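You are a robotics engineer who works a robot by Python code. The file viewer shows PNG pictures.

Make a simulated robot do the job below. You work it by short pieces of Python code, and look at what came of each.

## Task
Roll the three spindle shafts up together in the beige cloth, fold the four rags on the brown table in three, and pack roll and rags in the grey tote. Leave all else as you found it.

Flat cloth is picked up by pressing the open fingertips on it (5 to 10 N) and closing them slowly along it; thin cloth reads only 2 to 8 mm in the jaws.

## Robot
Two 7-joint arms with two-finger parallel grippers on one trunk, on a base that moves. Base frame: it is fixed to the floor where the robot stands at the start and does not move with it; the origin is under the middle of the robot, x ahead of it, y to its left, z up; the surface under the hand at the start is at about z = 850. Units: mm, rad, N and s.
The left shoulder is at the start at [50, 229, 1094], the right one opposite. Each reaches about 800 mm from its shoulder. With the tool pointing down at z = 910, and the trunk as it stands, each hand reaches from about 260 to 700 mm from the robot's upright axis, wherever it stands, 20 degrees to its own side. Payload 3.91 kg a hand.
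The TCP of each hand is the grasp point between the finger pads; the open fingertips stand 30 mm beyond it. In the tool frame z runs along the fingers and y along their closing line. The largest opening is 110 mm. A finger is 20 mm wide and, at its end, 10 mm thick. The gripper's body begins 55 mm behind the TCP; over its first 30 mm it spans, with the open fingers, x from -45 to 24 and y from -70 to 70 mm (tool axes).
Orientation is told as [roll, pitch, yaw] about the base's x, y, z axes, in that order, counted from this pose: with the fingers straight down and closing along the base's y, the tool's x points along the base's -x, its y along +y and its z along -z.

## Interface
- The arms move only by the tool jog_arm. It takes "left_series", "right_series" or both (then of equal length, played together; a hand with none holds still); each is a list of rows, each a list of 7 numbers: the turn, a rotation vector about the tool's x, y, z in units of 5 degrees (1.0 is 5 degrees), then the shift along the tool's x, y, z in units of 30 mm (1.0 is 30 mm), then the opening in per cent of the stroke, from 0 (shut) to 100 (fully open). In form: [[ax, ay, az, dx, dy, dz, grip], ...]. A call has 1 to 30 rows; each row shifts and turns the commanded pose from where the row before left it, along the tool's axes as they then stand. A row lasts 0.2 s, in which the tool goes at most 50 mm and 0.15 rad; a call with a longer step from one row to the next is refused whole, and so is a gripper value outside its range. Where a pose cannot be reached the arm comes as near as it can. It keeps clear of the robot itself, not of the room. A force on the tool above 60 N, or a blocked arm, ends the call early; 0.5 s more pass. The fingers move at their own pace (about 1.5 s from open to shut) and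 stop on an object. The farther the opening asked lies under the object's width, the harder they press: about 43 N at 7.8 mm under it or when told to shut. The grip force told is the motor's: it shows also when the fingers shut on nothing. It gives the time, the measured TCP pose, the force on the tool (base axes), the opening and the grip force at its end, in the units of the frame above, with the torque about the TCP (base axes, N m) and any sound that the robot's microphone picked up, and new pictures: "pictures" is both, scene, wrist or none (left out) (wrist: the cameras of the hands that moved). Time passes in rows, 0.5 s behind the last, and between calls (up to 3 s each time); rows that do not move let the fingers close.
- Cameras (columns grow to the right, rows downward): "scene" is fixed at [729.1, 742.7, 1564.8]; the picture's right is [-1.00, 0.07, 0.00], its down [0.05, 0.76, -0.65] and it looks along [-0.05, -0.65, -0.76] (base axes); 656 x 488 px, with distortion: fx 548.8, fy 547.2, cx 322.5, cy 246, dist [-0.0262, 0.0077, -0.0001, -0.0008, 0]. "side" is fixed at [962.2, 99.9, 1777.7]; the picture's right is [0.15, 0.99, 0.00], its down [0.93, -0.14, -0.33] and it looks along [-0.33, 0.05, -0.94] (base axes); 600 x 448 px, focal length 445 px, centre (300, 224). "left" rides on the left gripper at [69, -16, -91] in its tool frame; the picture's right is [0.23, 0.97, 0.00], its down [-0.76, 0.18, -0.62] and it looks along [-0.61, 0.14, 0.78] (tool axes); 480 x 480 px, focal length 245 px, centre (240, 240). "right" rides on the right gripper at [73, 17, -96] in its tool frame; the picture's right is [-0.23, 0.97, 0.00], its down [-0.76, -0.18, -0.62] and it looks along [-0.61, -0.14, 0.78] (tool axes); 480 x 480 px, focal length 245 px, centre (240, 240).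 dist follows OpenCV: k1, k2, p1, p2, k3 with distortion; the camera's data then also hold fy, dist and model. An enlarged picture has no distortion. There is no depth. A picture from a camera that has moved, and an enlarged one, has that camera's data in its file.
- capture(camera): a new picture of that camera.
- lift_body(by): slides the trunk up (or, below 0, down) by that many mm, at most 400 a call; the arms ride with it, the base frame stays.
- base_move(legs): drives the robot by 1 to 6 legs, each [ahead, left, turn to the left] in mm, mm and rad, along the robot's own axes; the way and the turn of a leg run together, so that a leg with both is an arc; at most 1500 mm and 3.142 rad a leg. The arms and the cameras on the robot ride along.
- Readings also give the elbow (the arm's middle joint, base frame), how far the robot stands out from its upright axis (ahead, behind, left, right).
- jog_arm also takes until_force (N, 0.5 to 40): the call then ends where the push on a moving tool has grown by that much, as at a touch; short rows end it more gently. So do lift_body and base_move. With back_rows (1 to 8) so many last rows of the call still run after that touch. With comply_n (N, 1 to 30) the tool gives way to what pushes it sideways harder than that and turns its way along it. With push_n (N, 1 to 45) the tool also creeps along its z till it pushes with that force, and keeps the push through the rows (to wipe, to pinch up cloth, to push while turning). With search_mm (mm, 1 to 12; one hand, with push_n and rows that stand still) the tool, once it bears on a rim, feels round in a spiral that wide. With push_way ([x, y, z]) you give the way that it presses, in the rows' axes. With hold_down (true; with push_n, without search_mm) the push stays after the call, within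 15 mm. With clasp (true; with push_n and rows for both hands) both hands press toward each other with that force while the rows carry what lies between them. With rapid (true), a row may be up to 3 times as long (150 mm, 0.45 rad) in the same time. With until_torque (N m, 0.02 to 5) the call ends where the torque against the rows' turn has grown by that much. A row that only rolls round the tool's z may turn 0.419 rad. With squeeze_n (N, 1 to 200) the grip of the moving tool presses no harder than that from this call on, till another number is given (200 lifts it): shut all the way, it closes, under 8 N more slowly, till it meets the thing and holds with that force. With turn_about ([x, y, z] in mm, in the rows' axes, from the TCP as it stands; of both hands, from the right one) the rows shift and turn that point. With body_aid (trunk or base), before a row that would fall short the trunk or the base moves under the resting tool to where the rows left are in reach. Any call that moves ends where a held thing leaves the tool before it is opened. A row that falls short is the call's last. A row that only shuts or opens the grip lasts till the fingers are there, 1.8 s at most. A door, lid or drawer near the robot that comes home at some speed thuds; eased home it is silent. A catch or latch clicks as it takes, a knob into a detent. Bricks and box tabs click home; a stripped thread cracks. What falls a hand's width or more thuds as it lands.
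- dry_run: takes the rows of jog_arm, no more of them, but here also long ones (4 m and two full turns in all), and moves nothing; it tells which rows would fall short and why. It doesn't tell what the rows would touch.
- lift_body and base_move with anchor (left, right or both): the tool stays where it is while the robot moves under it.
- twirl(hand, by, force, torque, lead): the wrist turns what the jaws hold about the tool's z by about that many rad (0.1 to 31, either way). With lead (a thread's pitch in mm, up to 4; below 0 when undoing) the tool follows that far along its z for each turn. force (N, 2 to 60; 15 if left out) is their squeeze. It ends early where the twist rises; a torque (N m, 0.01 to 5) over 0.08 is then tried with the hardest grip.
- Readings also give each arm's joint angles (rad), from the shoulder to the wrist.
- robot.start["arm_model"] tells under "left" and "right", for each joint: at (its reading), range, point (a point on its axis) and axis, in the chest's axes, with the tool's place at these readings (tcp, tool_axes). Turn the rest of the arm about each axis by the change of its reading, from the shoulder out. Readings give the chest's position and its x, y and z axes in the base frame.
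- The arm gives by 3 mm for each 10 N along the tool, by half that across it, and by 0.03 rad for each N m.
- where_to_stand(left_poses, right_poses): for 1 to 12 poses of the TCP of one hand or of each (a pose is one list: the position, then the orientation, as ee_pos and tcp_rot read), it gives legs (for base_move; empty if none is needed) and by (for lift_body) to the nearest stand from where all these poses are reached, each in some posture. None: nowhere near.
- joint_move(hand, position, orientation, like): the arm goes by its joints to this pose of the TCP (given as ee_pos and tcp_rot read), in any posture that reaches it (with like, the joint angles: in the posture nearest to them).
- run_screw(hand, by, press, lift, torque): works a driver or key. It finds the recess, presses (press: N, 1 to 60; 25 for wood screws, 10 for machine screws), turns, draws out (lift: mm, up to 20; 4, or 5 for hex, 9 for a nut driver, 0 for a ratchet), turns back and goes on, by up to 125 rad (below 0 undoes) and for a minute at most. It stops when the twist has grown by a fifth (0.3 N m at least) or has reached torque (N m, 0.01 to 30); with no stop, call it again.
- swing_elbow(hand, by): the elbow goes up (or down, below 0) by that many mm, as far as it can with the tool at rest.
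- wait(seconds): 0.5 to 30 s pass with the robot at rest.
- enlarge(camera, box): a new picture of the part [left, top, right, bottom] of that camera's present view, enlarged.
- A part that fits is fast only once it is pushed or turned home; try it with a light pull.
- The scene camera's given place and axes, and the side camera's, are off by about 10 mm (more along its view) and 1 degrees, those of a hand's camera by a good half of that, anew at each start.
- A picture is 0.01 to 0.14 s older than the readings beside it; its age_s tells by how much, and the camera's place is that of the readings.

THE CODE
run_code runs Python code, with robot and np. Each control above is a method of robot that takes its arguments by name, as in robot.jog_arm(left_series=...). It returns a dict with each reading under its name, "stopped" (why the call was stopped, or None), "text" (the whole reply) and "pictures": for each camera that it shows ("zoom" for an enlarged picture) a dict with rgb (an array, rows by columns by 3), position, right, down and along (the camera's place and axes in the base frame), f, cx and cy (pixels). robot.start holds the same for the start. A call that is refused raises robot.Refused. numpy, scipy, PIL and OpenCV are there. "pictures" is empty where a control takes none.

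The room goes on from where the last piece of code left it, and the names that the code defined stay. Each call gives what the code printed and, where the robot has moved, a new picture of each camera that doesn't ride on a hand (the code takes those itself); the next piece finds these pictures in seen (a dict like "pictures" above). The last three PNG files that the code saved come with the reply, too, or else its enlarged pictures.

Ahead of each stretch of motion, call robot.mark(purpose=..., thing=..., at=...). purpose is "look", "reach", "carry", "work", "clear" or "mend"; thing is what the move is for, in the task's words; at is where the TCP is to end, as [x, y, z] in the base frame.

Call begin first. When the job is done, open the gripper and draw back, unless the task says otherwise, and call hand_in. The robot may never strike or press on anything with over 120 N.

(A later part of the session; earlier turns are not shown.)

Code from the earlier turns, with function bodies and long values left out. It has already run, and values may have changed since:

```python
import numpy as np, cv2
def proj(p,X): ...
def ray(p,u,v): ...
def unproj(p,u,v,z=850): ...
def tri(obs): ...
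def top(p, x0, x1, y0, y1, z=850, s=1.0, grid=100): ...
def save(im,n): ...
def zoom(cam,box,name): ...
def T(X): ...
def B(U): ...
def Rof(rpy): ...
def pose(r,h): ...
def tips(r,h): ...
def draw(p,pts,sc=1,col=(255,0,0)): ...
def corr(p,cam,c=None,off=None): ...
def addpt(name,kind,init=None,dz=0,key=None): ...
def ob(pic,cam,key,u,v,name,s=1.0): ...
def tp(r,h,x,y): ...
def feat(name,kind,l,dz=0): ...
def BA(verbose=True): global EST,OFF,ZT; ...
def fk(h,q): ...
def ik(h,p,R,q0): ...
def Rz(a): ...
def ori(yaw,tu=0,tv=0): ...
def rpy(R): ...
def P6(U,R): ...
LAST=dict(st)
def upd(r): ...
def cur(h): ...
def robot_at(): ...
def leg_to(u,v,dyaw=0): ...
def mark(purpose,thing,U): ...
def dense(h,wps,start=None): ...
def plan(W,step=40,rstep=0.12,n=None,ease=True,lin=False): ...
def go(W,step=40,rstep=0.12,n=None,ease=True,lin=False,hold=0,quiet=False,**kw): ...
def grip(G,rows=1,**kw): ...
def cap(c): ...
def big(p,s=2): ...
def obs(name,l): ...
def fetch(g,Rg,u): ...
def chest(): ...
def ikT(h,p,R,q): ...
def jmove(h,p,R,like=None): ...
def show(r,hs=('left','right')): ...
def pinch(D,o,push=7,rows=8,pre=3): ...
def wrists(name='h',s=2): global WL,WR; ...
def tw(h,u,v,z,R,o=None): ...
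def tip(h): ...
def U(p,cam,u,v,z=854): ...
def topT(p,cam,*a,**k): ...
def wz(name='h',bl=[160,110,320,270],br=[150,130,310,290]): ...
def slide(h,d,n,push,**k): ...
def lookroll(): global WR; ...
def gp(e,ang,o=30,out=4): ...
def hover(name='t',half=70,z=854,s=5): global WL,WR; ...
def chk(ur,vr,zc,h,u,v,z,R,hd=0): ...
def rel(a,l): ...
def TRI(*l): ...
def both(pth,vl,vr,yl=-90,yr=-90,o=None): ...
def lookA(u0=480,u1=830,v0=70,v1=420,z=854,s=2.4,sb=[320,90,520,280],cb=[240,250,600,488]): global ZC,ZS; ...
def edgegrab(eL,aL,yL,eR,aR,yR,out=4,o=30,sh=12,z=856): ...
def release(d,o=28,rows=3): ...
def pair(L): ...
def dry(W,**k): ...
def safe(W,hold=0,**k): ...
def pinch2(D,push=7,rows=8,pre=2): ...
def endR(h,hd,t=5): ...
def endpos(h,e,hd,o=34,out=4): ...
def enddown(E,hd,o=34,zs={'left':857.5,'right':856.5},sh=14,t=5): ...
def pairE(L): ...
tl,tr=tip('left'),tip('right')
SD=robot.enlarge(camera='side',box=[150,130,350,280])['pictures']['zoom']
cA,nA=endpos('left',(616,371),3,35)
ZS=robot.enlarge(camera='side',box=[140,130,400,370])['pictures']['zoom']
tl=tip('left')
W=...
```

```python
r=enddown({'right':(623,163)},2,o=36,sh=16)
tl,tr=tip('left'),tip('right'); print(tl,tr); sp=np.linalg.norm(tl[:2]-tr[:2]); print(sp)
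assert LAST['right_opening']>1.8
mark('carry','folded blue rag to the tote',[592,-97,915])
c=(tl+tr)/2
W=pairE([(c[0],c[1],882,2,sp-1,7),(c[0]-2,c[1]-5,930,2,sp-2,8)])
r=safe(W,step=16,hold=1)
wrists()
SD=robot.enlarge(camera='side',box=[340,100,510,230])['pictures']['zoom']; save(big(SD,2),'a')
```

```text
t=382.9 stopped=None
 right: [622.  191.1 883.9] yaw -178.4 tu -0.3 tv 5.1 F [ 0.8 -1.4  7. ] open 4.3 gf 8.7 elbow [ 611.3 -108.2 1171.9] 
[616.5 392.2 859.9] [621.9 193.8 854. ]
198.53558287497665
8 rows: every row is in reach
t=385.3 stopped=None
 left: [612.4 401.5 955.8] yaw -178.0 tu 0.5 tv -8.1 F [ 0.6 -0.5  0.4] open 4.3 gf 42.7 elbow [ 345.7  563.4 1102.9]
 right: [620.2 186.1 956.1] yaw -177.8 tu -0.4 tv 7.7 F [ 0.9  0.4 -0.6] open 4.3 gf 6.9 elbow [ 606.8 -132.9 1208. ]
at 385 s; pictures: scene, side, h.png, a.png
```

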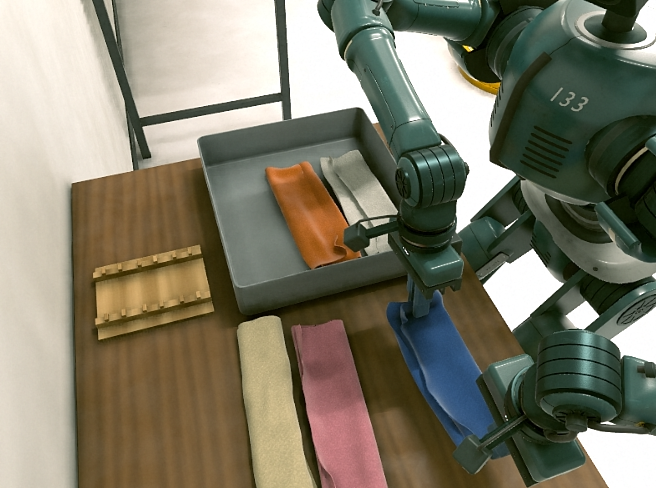

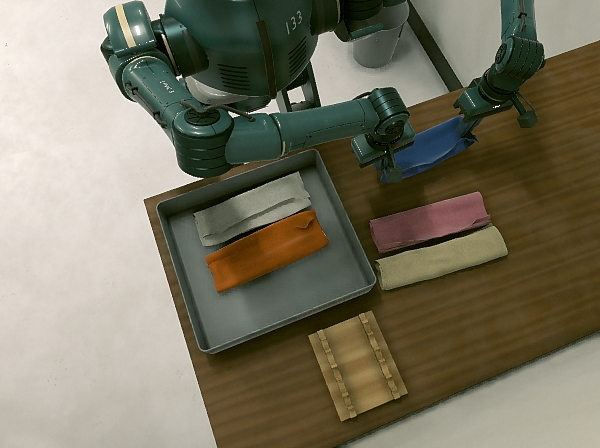

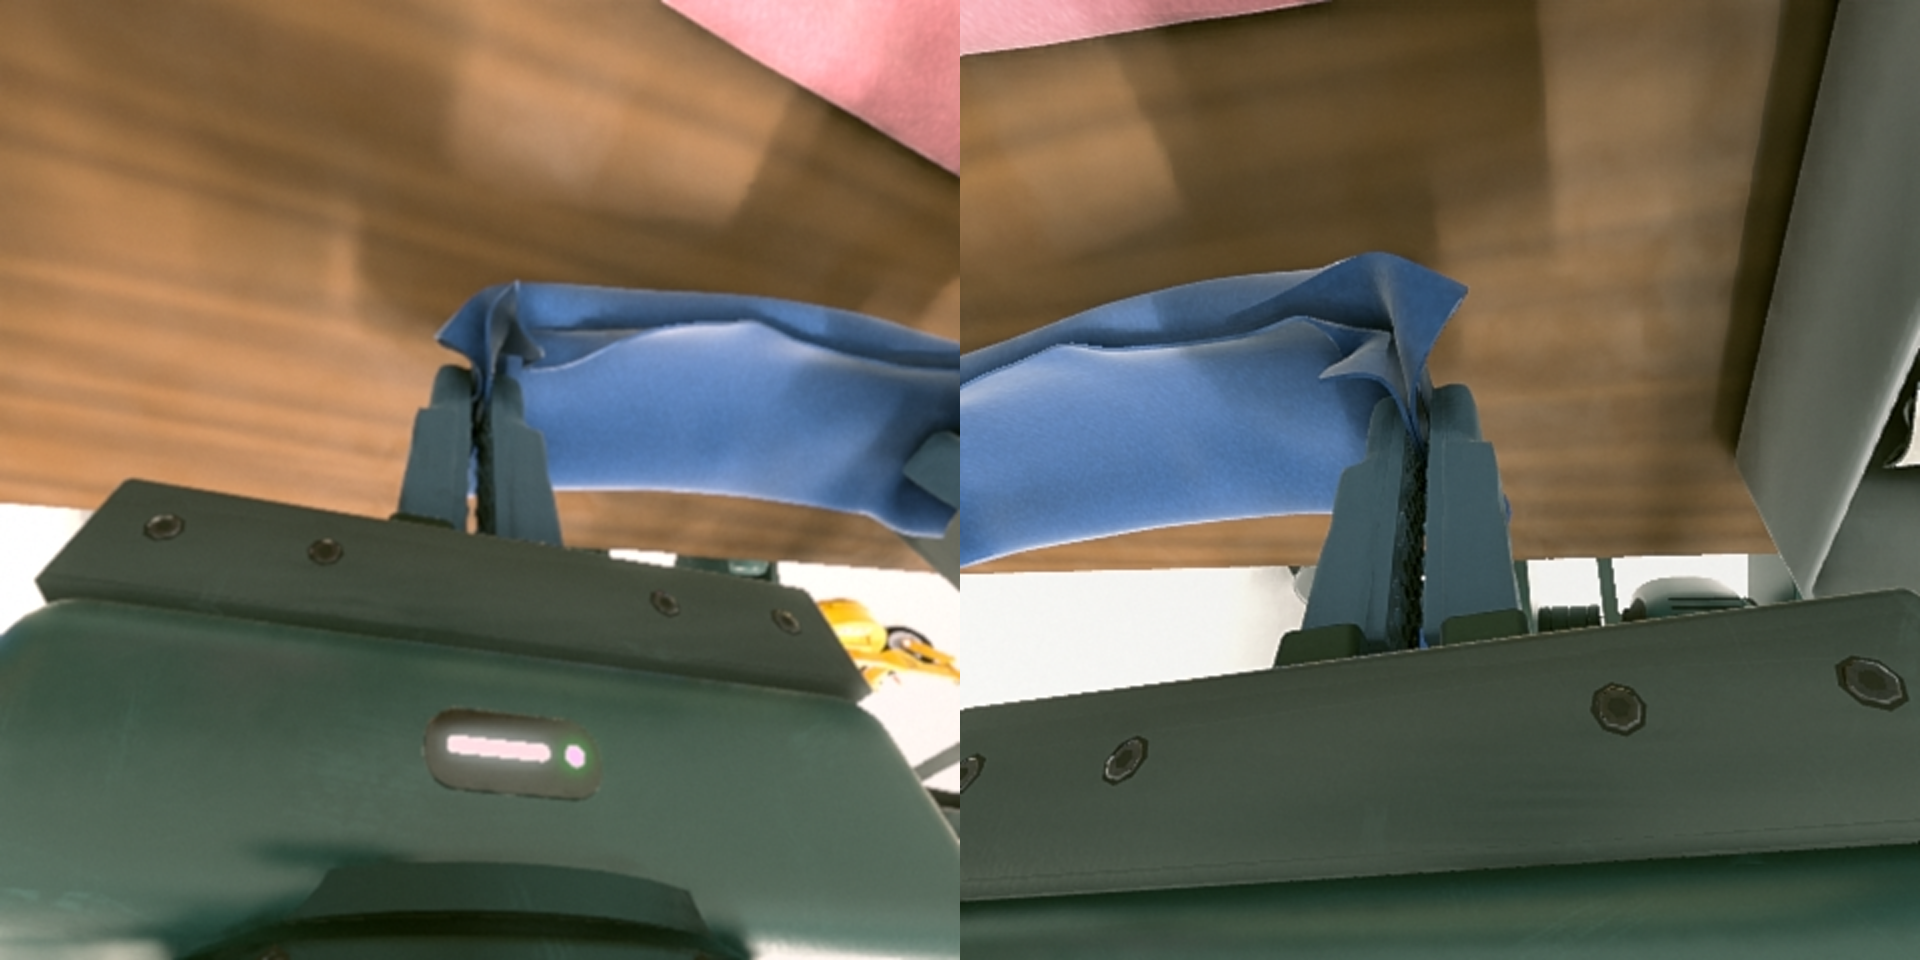

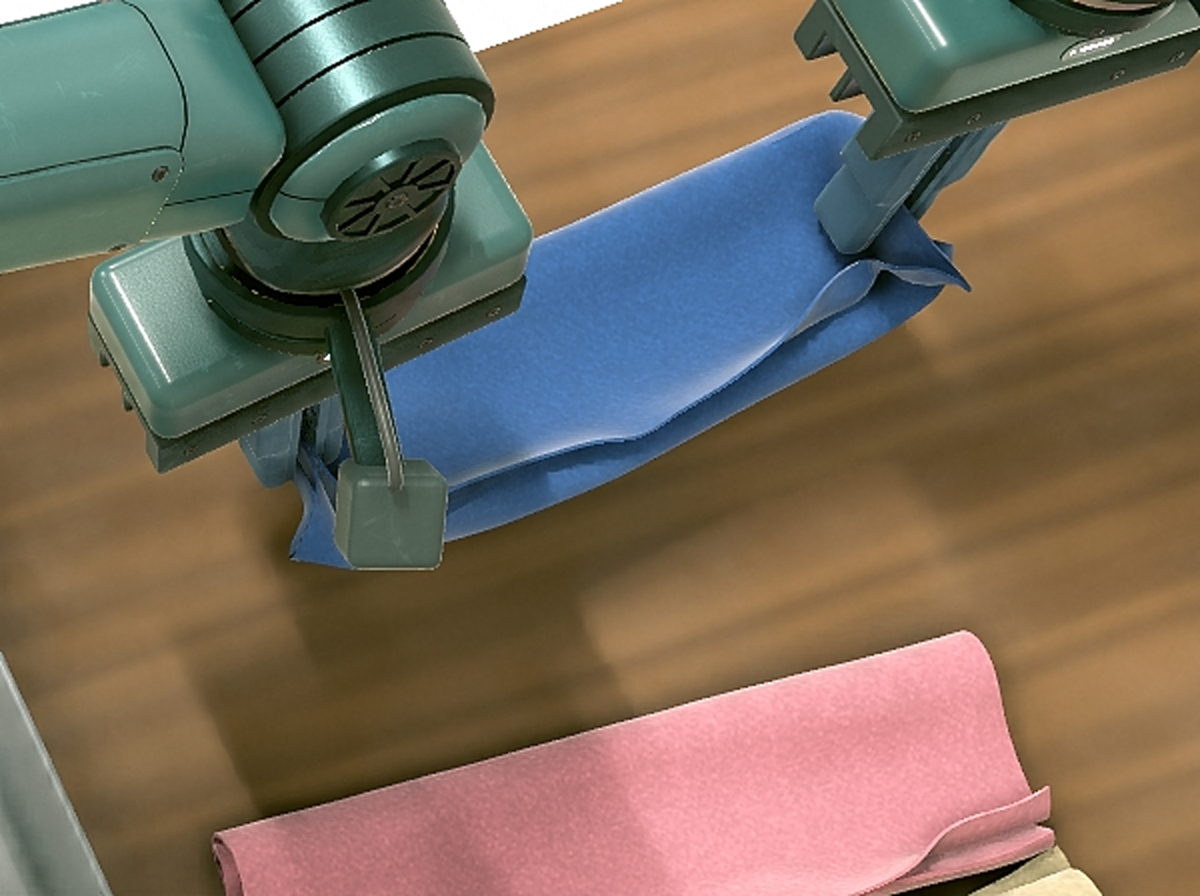

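```python
W=pairE([(610,235,985,2,195,8),(598,90,1000,2,194,8),(588,-60,990,2,194,7),(585,-95,945,2,194,6),(585,-96,905,2,194,5),(592,-96,879,2,195,3)])
for w in W['left'][-2:]: w[0][2]+=1.5
r=safe(W,step=30,hold=1)
print(tip('left'),tip('right')); wrists('w')
SD=robot.enlarge(camera='side',box=[150,130,350,280])['pictures']['zoom']; save(big(SD,2),'a')
```

```text
21 rows: every row is in reach
t=389.9 stopped=None
 left: [587.4  14.  905.7] yaw -177.8 tu 0.3 tv -3.0 F [ 0.6 -0.8  0.3] open 4.3 gf 43.3 elbow [ 618.8  311.9 1177. ]
 right: [ 594.9 -194.2  907. ] yaw -178.1 tu 0.0 tv 3.0 F [ 0.3  0.7 -0.2] open 4.3 gf 7.1 elbow [ 473.  -474.5 1141.8] 
[588.5   1.5 880.7] [ 594.9 -192.6  877. ]
at 390 s; pictures: scene, side, w.png, a.png
```

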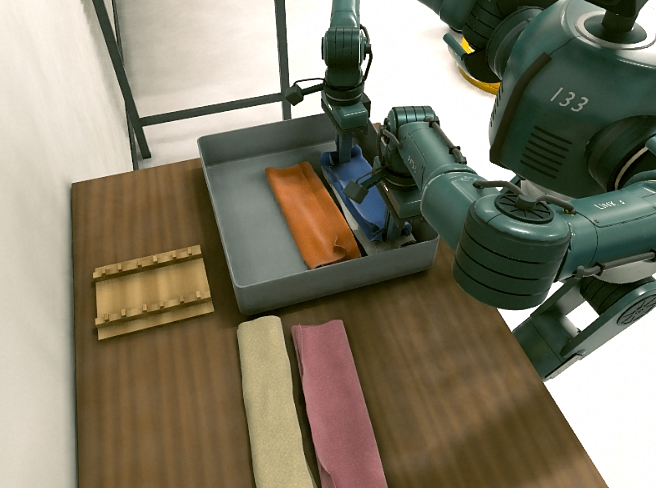

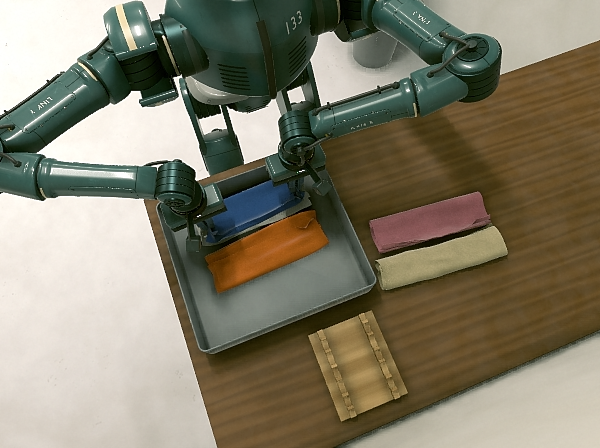

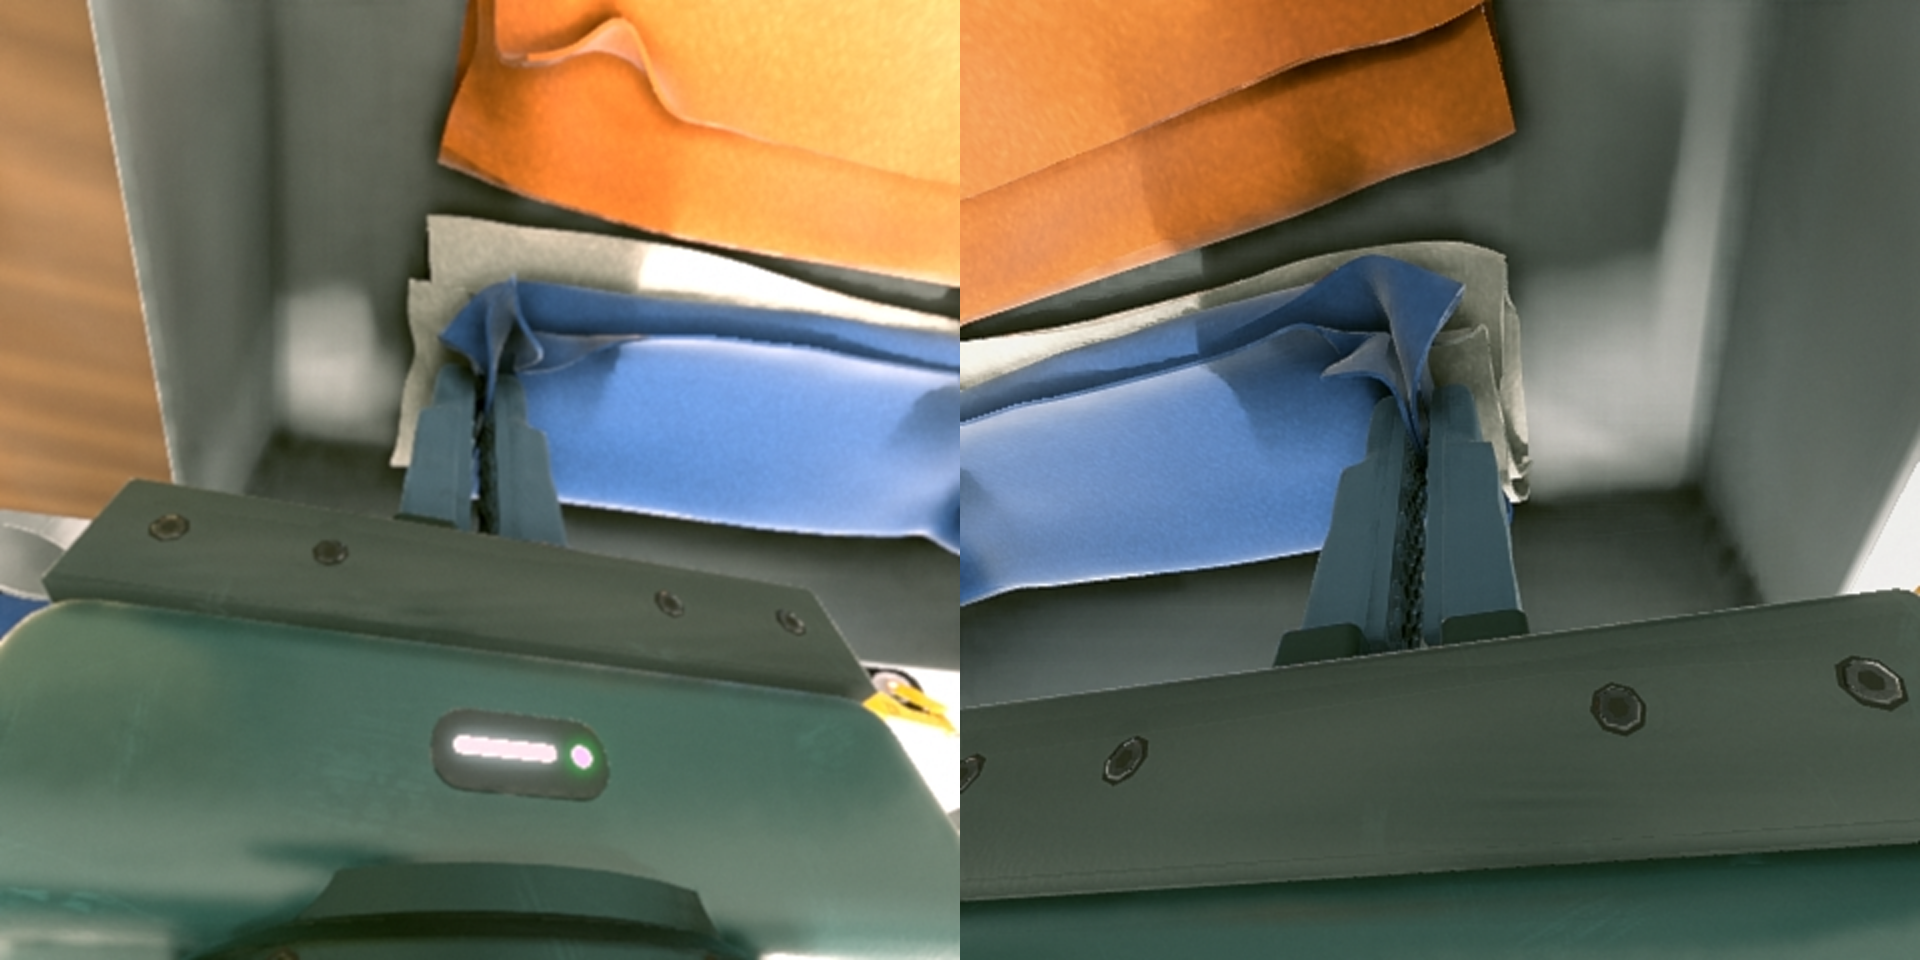

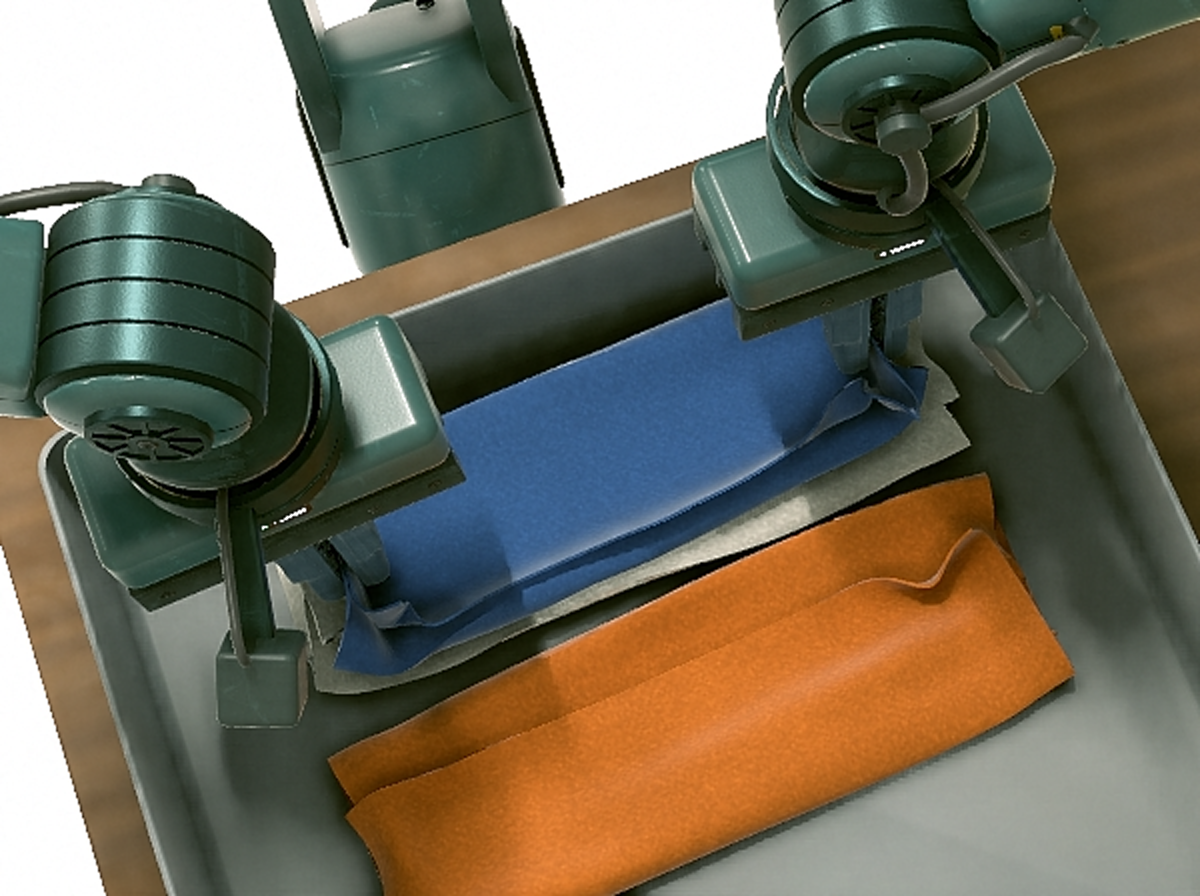

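```python
tl,tr=tip('left'),tip('right')
mark('clear','blue rag: let go in the tote',[594,-97,910])
W={'left':[tw('left',tl[0]+3,tl[1]+10,880,endR('left',2,0),28)],'right':[tw('right',tr[0]+2,tr[1]-10,876.5,endR('right',2,0),28)]}
r=go(W,n=3,ease=False,hold=1)
W={'left':[tw('left',tl[0]+3,27,879,endR('left',2,0),26)],'right':[tw('right',tr[0]+2,-220,875.5,endR('right',2,0),26)]}
r=go(W,n=3,ease=False,hold=0)
wrists('w')
SD=robot.enlarge(camera='side',box=[150,130,350,280])['pictures']['zoom']; save(big(SD,2),'a')
lookA(u0=680,u1=920,v0=60,v1=420,z=858,s=2.5,sb=[340,160,530,310],cb=[210,290,420,488])
```

```text
t=391.0 stopped=None
 left: [591.   22.9 906.3] yaw -178.2 tu -0.3 tv 0.1 F [ 0.7 -0.5  0.1] open 27.8 gf 0.1 elbow [ 618.3  309.8 1180. ]
 right: [ 597.1 -202.7  906.9] yaw -178.1 tu -0.3 tv 0.1 F [ 0.7  0.7 -0.7] open 27.8 gf 0.0 elbow [ 475.3 -472.  1148. ] 
t=392.1 stopped=None
 left: [590.   37.4 903.5] yaw -178.2 tu -0.2 tv -0.0 F [ 0.7 -0.6  0.4] open 24.8 gf 0.1 elbow [ 615.8  325.  1178. ]
 right: [ 597.1 -220.   905.6] yaw -178.1 tu 0.1 tv 0.1 F [ 0.6  0.5 -0.2] open 24.8 gf 0.0 elbow [ 457.5 -482.3 1141. ]
at 392 s; pictures: scene, side, w.png, a.png, t.png
```

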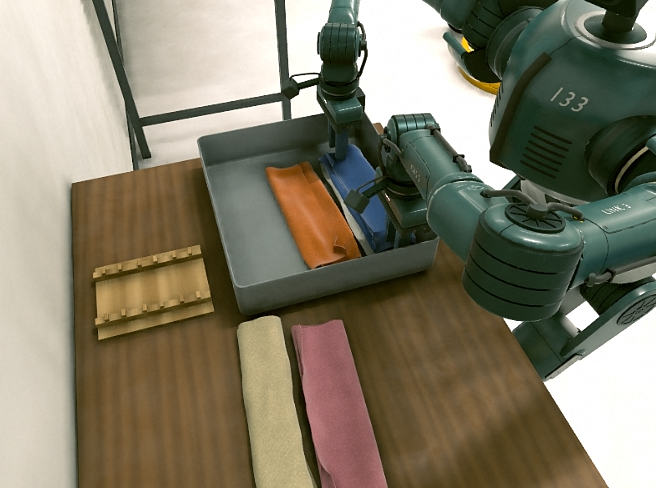

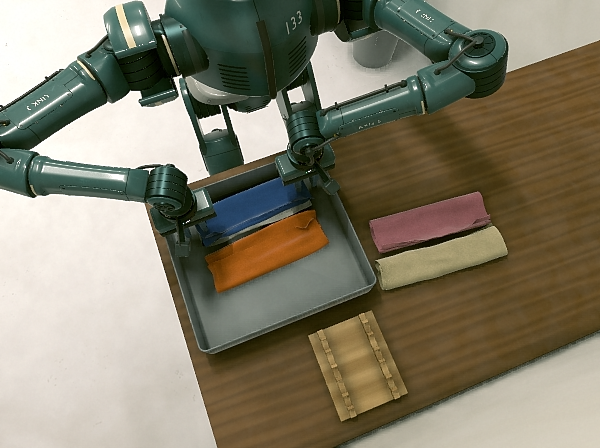

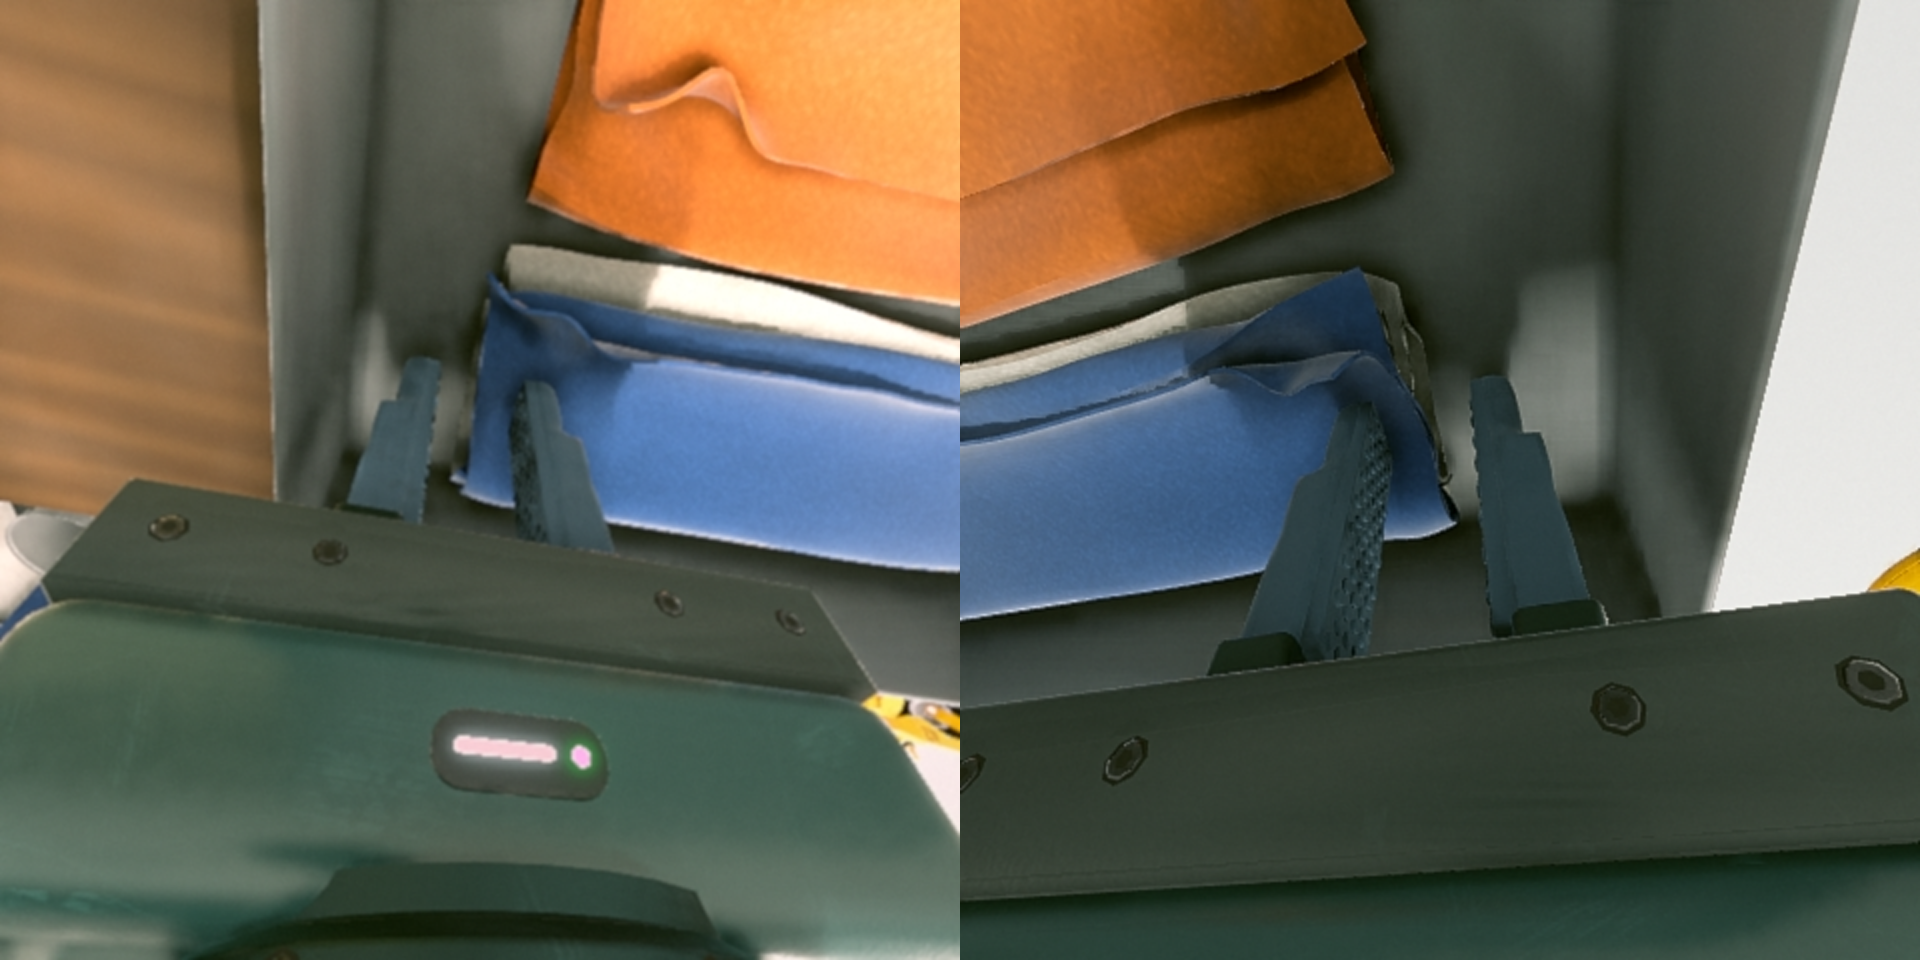

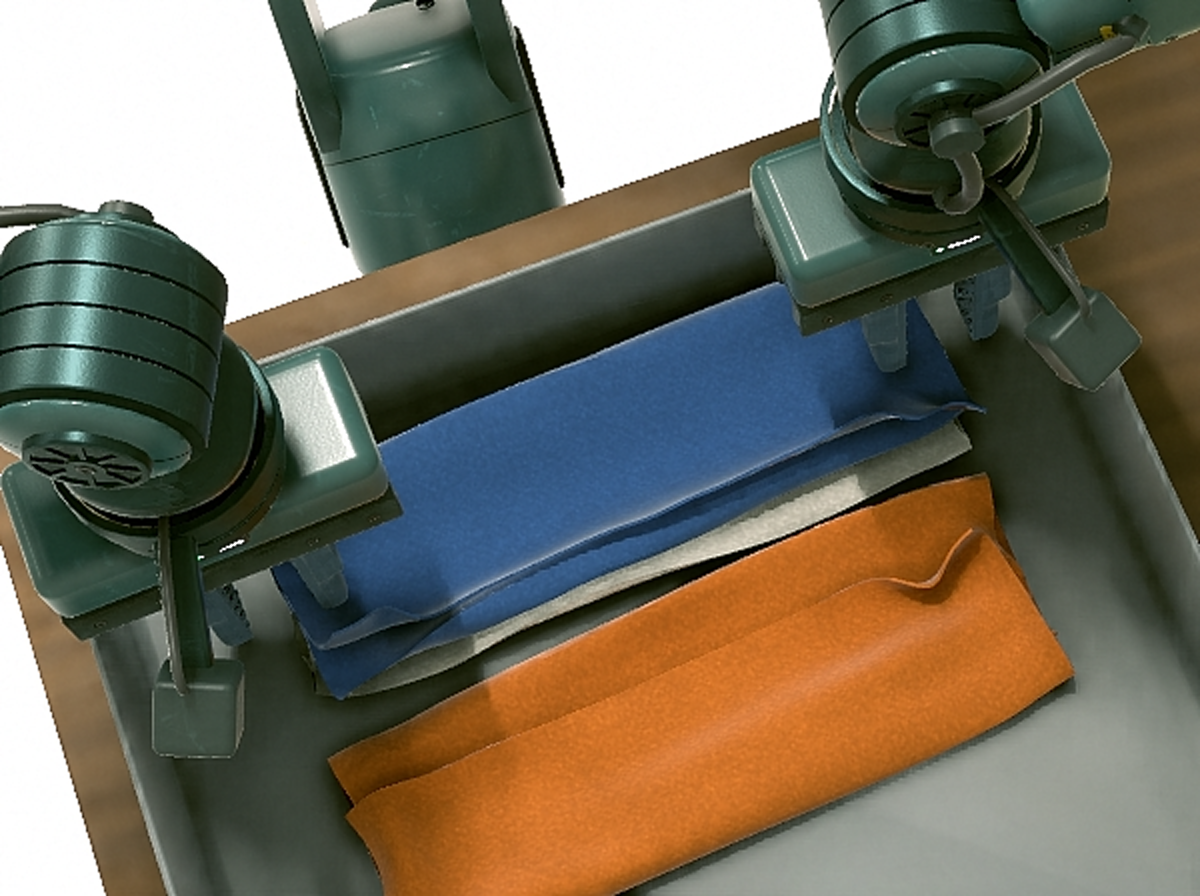

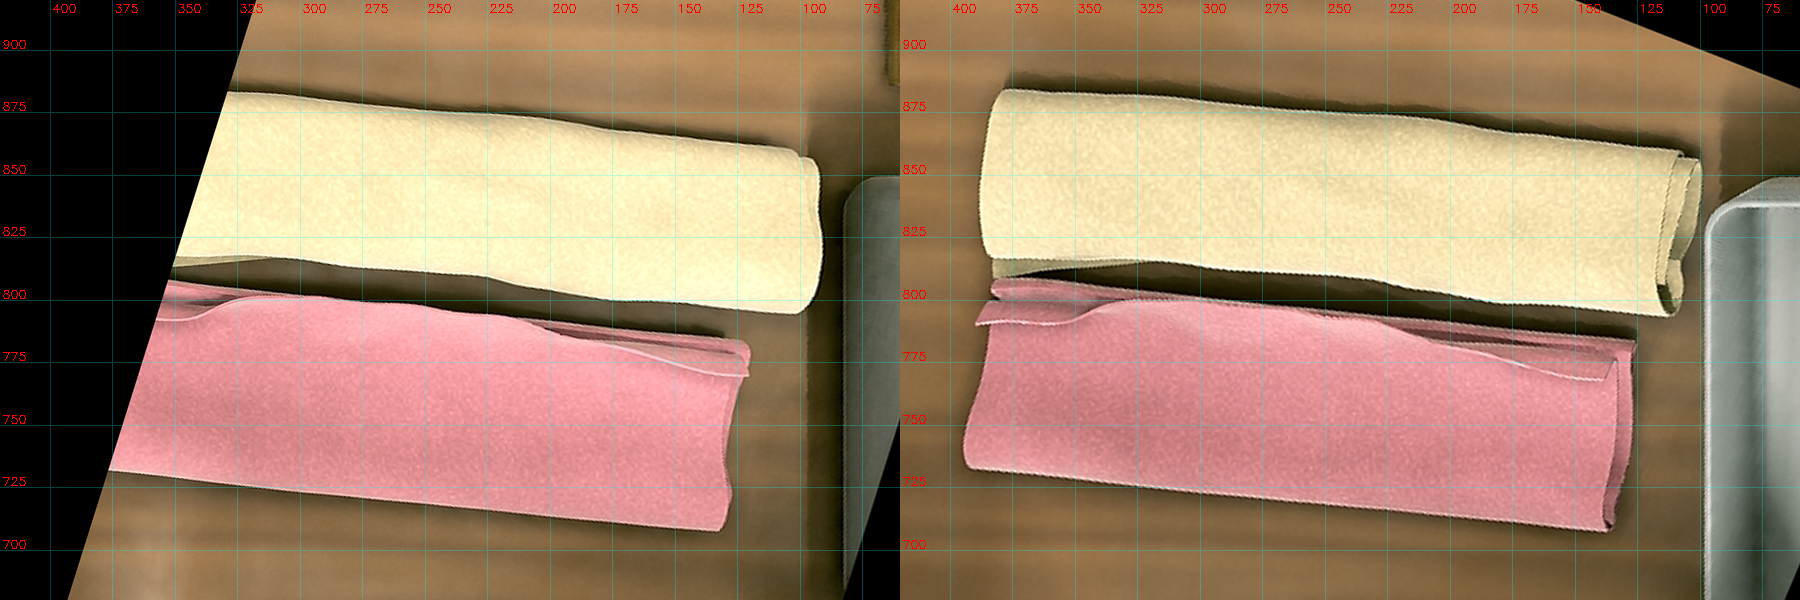

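```python
cA,nA=endpos('left',(769,381),-5.5,34); print(cA)
mark('reach','folded pink rag: left end',[*cA,915])
W={'left':[tw('left',591,26,915,endR('left',2,0),27),tw('left',605,45,968,endR('left',1,2),32),tw('left',690,200,978,endR('left',-3,5),34),tw('left',750,328,955,endR('left',-5,5),34),tw('left',*cA,892,endR('left',-5.5,5),34)],
   'right':[tw('right',597,-220,912,endR('right',2,0),27),tw('right',610,-200,966,endR('right',1,2),32),tw('right',680,-30,980,endR('right',-3,5),35),tw('right',728,110,972,endR('right',-5,5),35),tw('right',740,160,945,endR('right',-5,5),35)]}
r=safe(W,step=38,hold=1)
hover('h',z=857); wrists('w')
ZS=robot.enlarge(camera='side',box=[140,130,400,370])['pictures']['zoom']; save(topT(ZS,'side',500,870,-290,100,z=874,s=2.5,grid=25),'t')
```

```text
[767.8 368.1]
17 rows: every row is in reach
t=395.9 stopped=None
 left: [765.6 382.7 917. ] yaw 175.0 tu -0.4 tv -4.9 F [ 0.4 -0.3  0.4] open 32.4 gf 0.0 elbow [ 490.3  514.3 1128.1]
 right: [737.8 158.2 973.4] yaw 175.3 tu 0.2 tv 5.0 F [ 0.5  0.1 -0.2] open 34.8 gf 0.1 elbow [ 614.8 -132.7 1180.8] 
left tip [766.3 369.2 892.1]
right tip [737.9 160.8 943.5]
at 396 s; pictures: scene, side, h.png, w.png, t.png
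```

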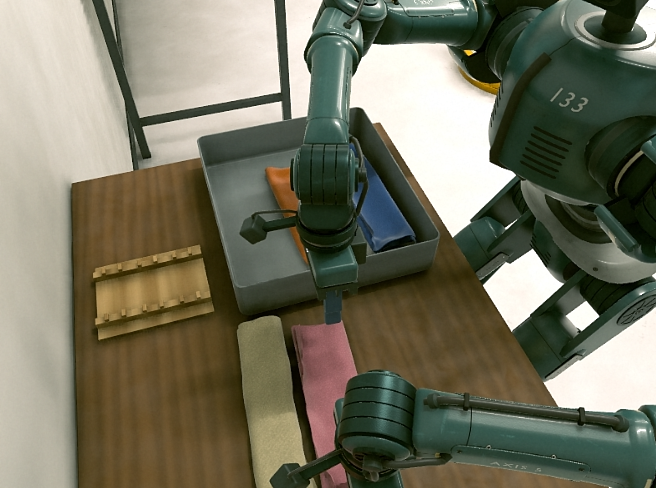

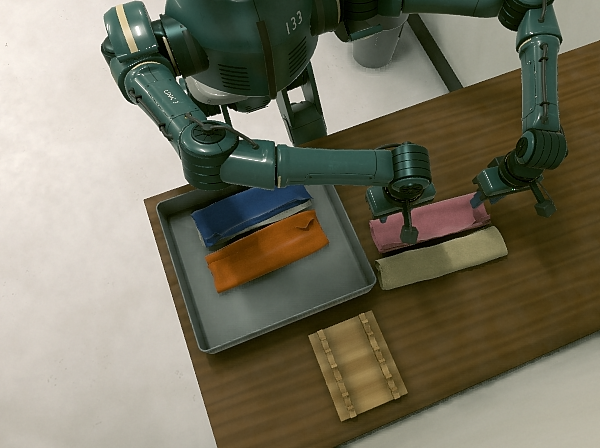

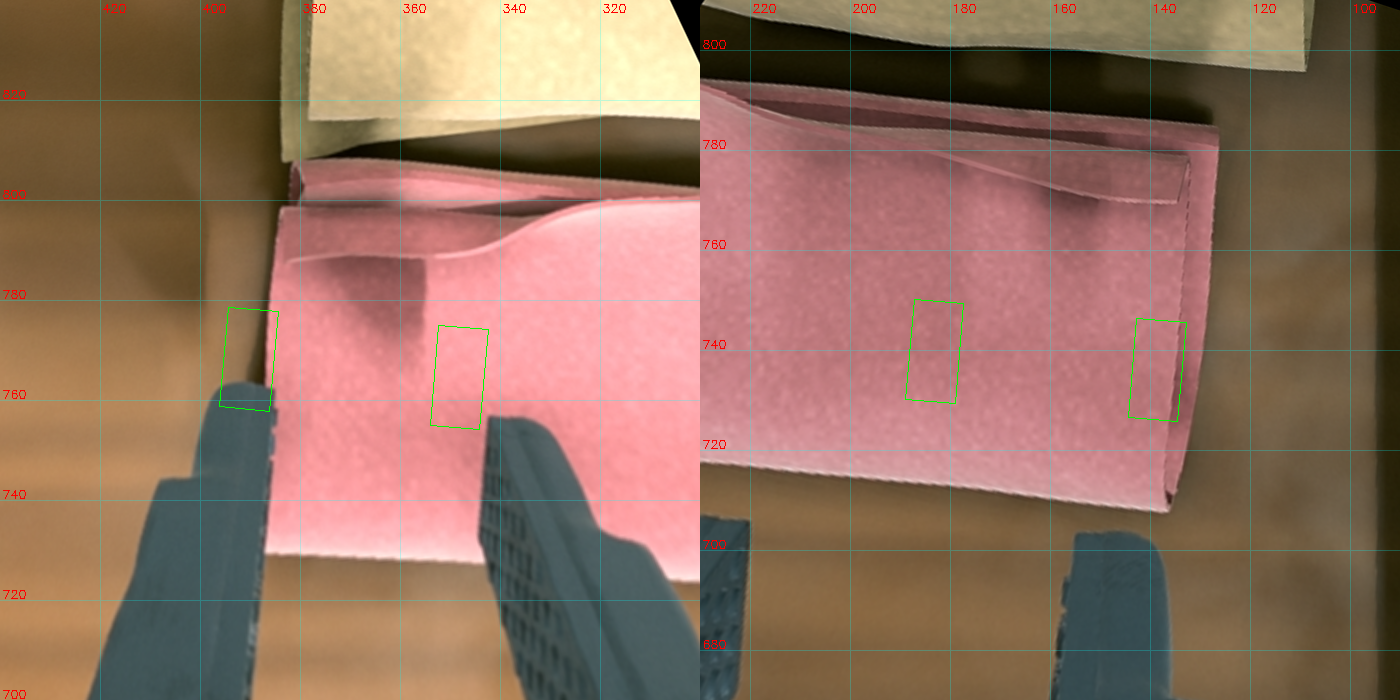

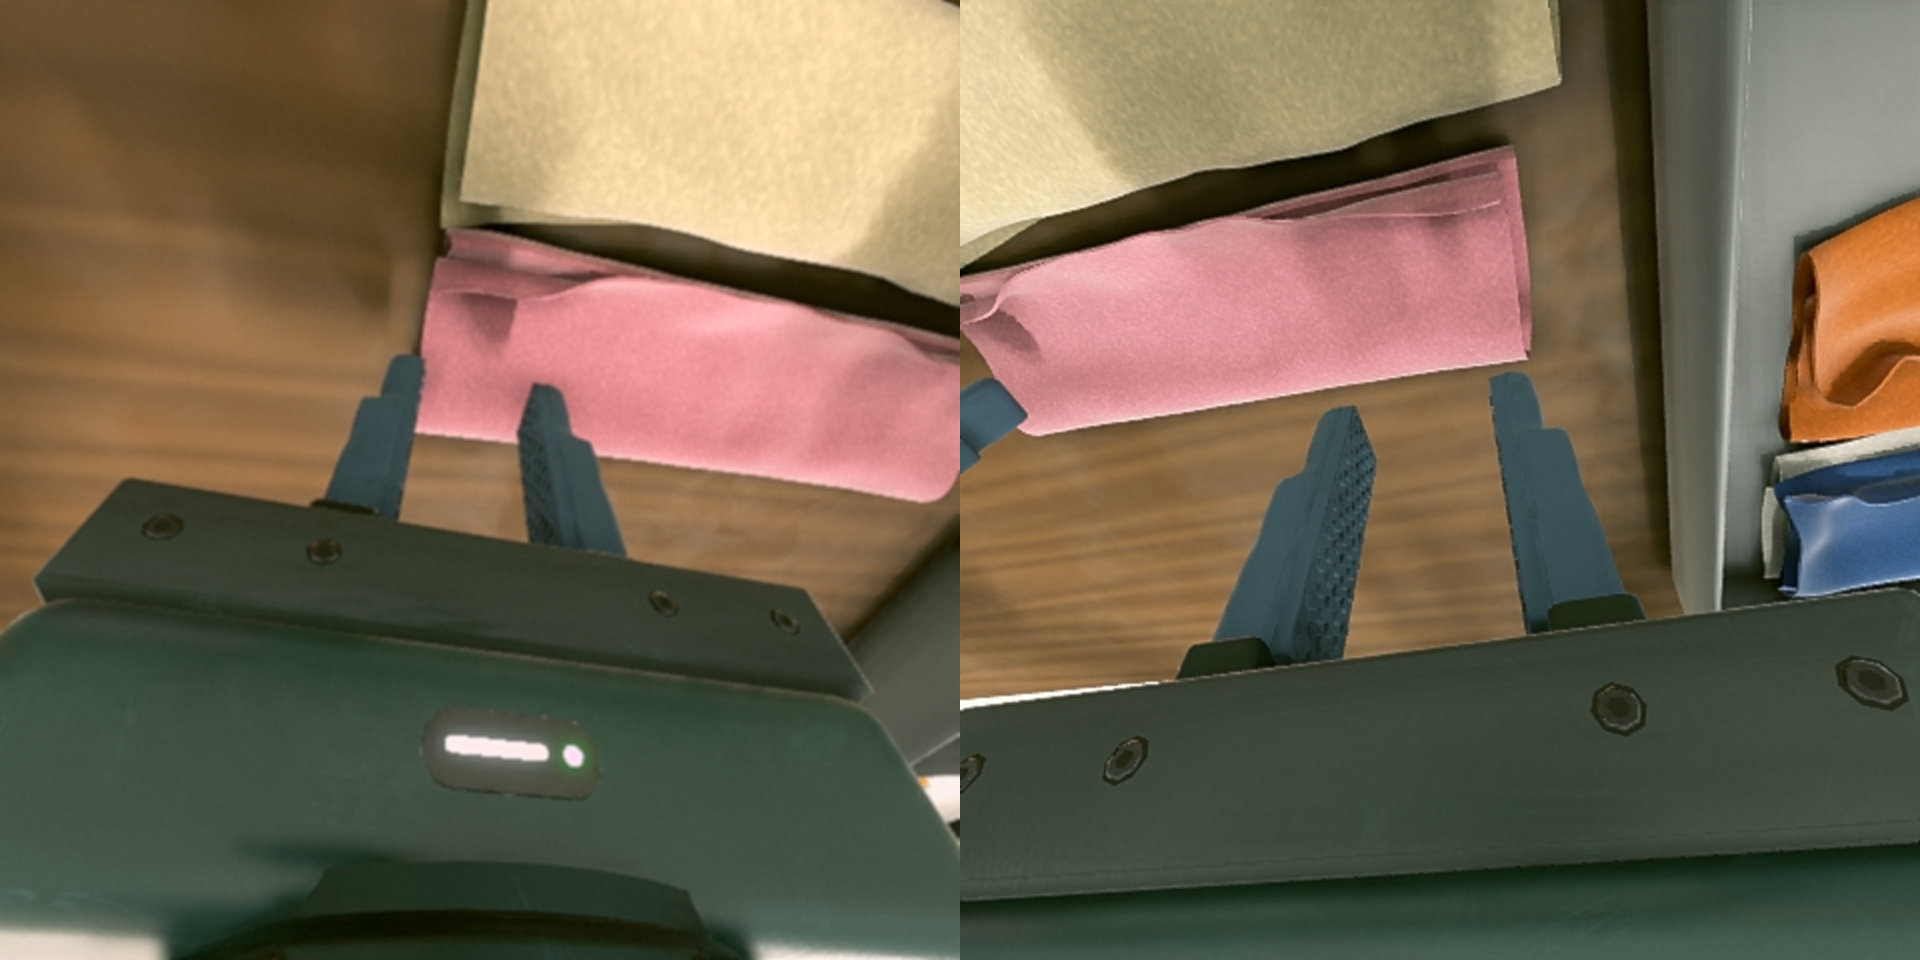

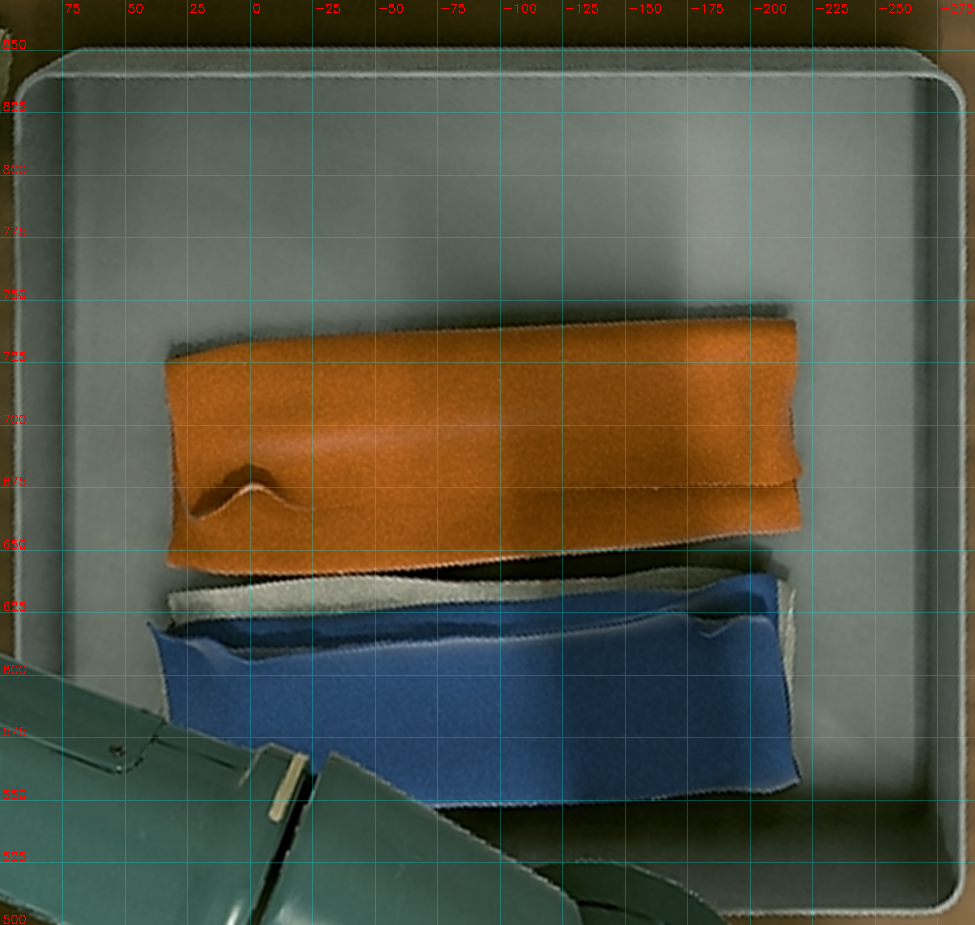

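```python
r=enddown({'left':(766,386)},-5,o=35,sh=12)
tl=tip('left'); print(tl)
assert LAST['left_opening']>1.8
mark('work','folded pink rag: draw it clear of the tote wall',[745,tl[1]+42,892])
W={'left':[tw('left',tl[0]-3,tl[1]+7,862,endR('left',-4,7)),tw('left',tl[0]-18,tl[1]+42,863,endR('left',-1,9))],
   'right':[tw('right',739,166,930,endR('right',-3,5),36),tw('right',742,183,893,endR('right',-1,5),36)]}
r=safe(W,step=14,hold=1)
hover('h',z=857); wrists('w')
```

```text
t=400.0 stopped=None
 left: [763.9 374.3 880.9] yaw 175.0 tu 0.1 tv -5.0 F [1.8 1.1 7.4] open 3.5 gf 43.3 elbow [ 493.5  513.6 1115. ] 
[765.  360.7 856. ]
7 rows: every row is in reach
t=402.0 stopped=None
 left: [745.5 418.1 883.8] yaw 178.8 tu -0.7 tv -9.0 F [ 0.8 -0.9  0.9] open 3.5 gf 42.8 elbow [ 461.2  531.4 1109.2]
 right: [742.5 180.7 922.3] yaw 178.8 tu 0.1 tv 5.0 F [ 0.7  0.3 -0.6] open 34.8 gf 0.0 elbow [ 615.1 -106.3 1148. ] 
left tip [746.1 402.4 859.2]
right tip [742.5 183.3 892.4]
at 402 s; pictures: scene, side, h.png, w.png
```

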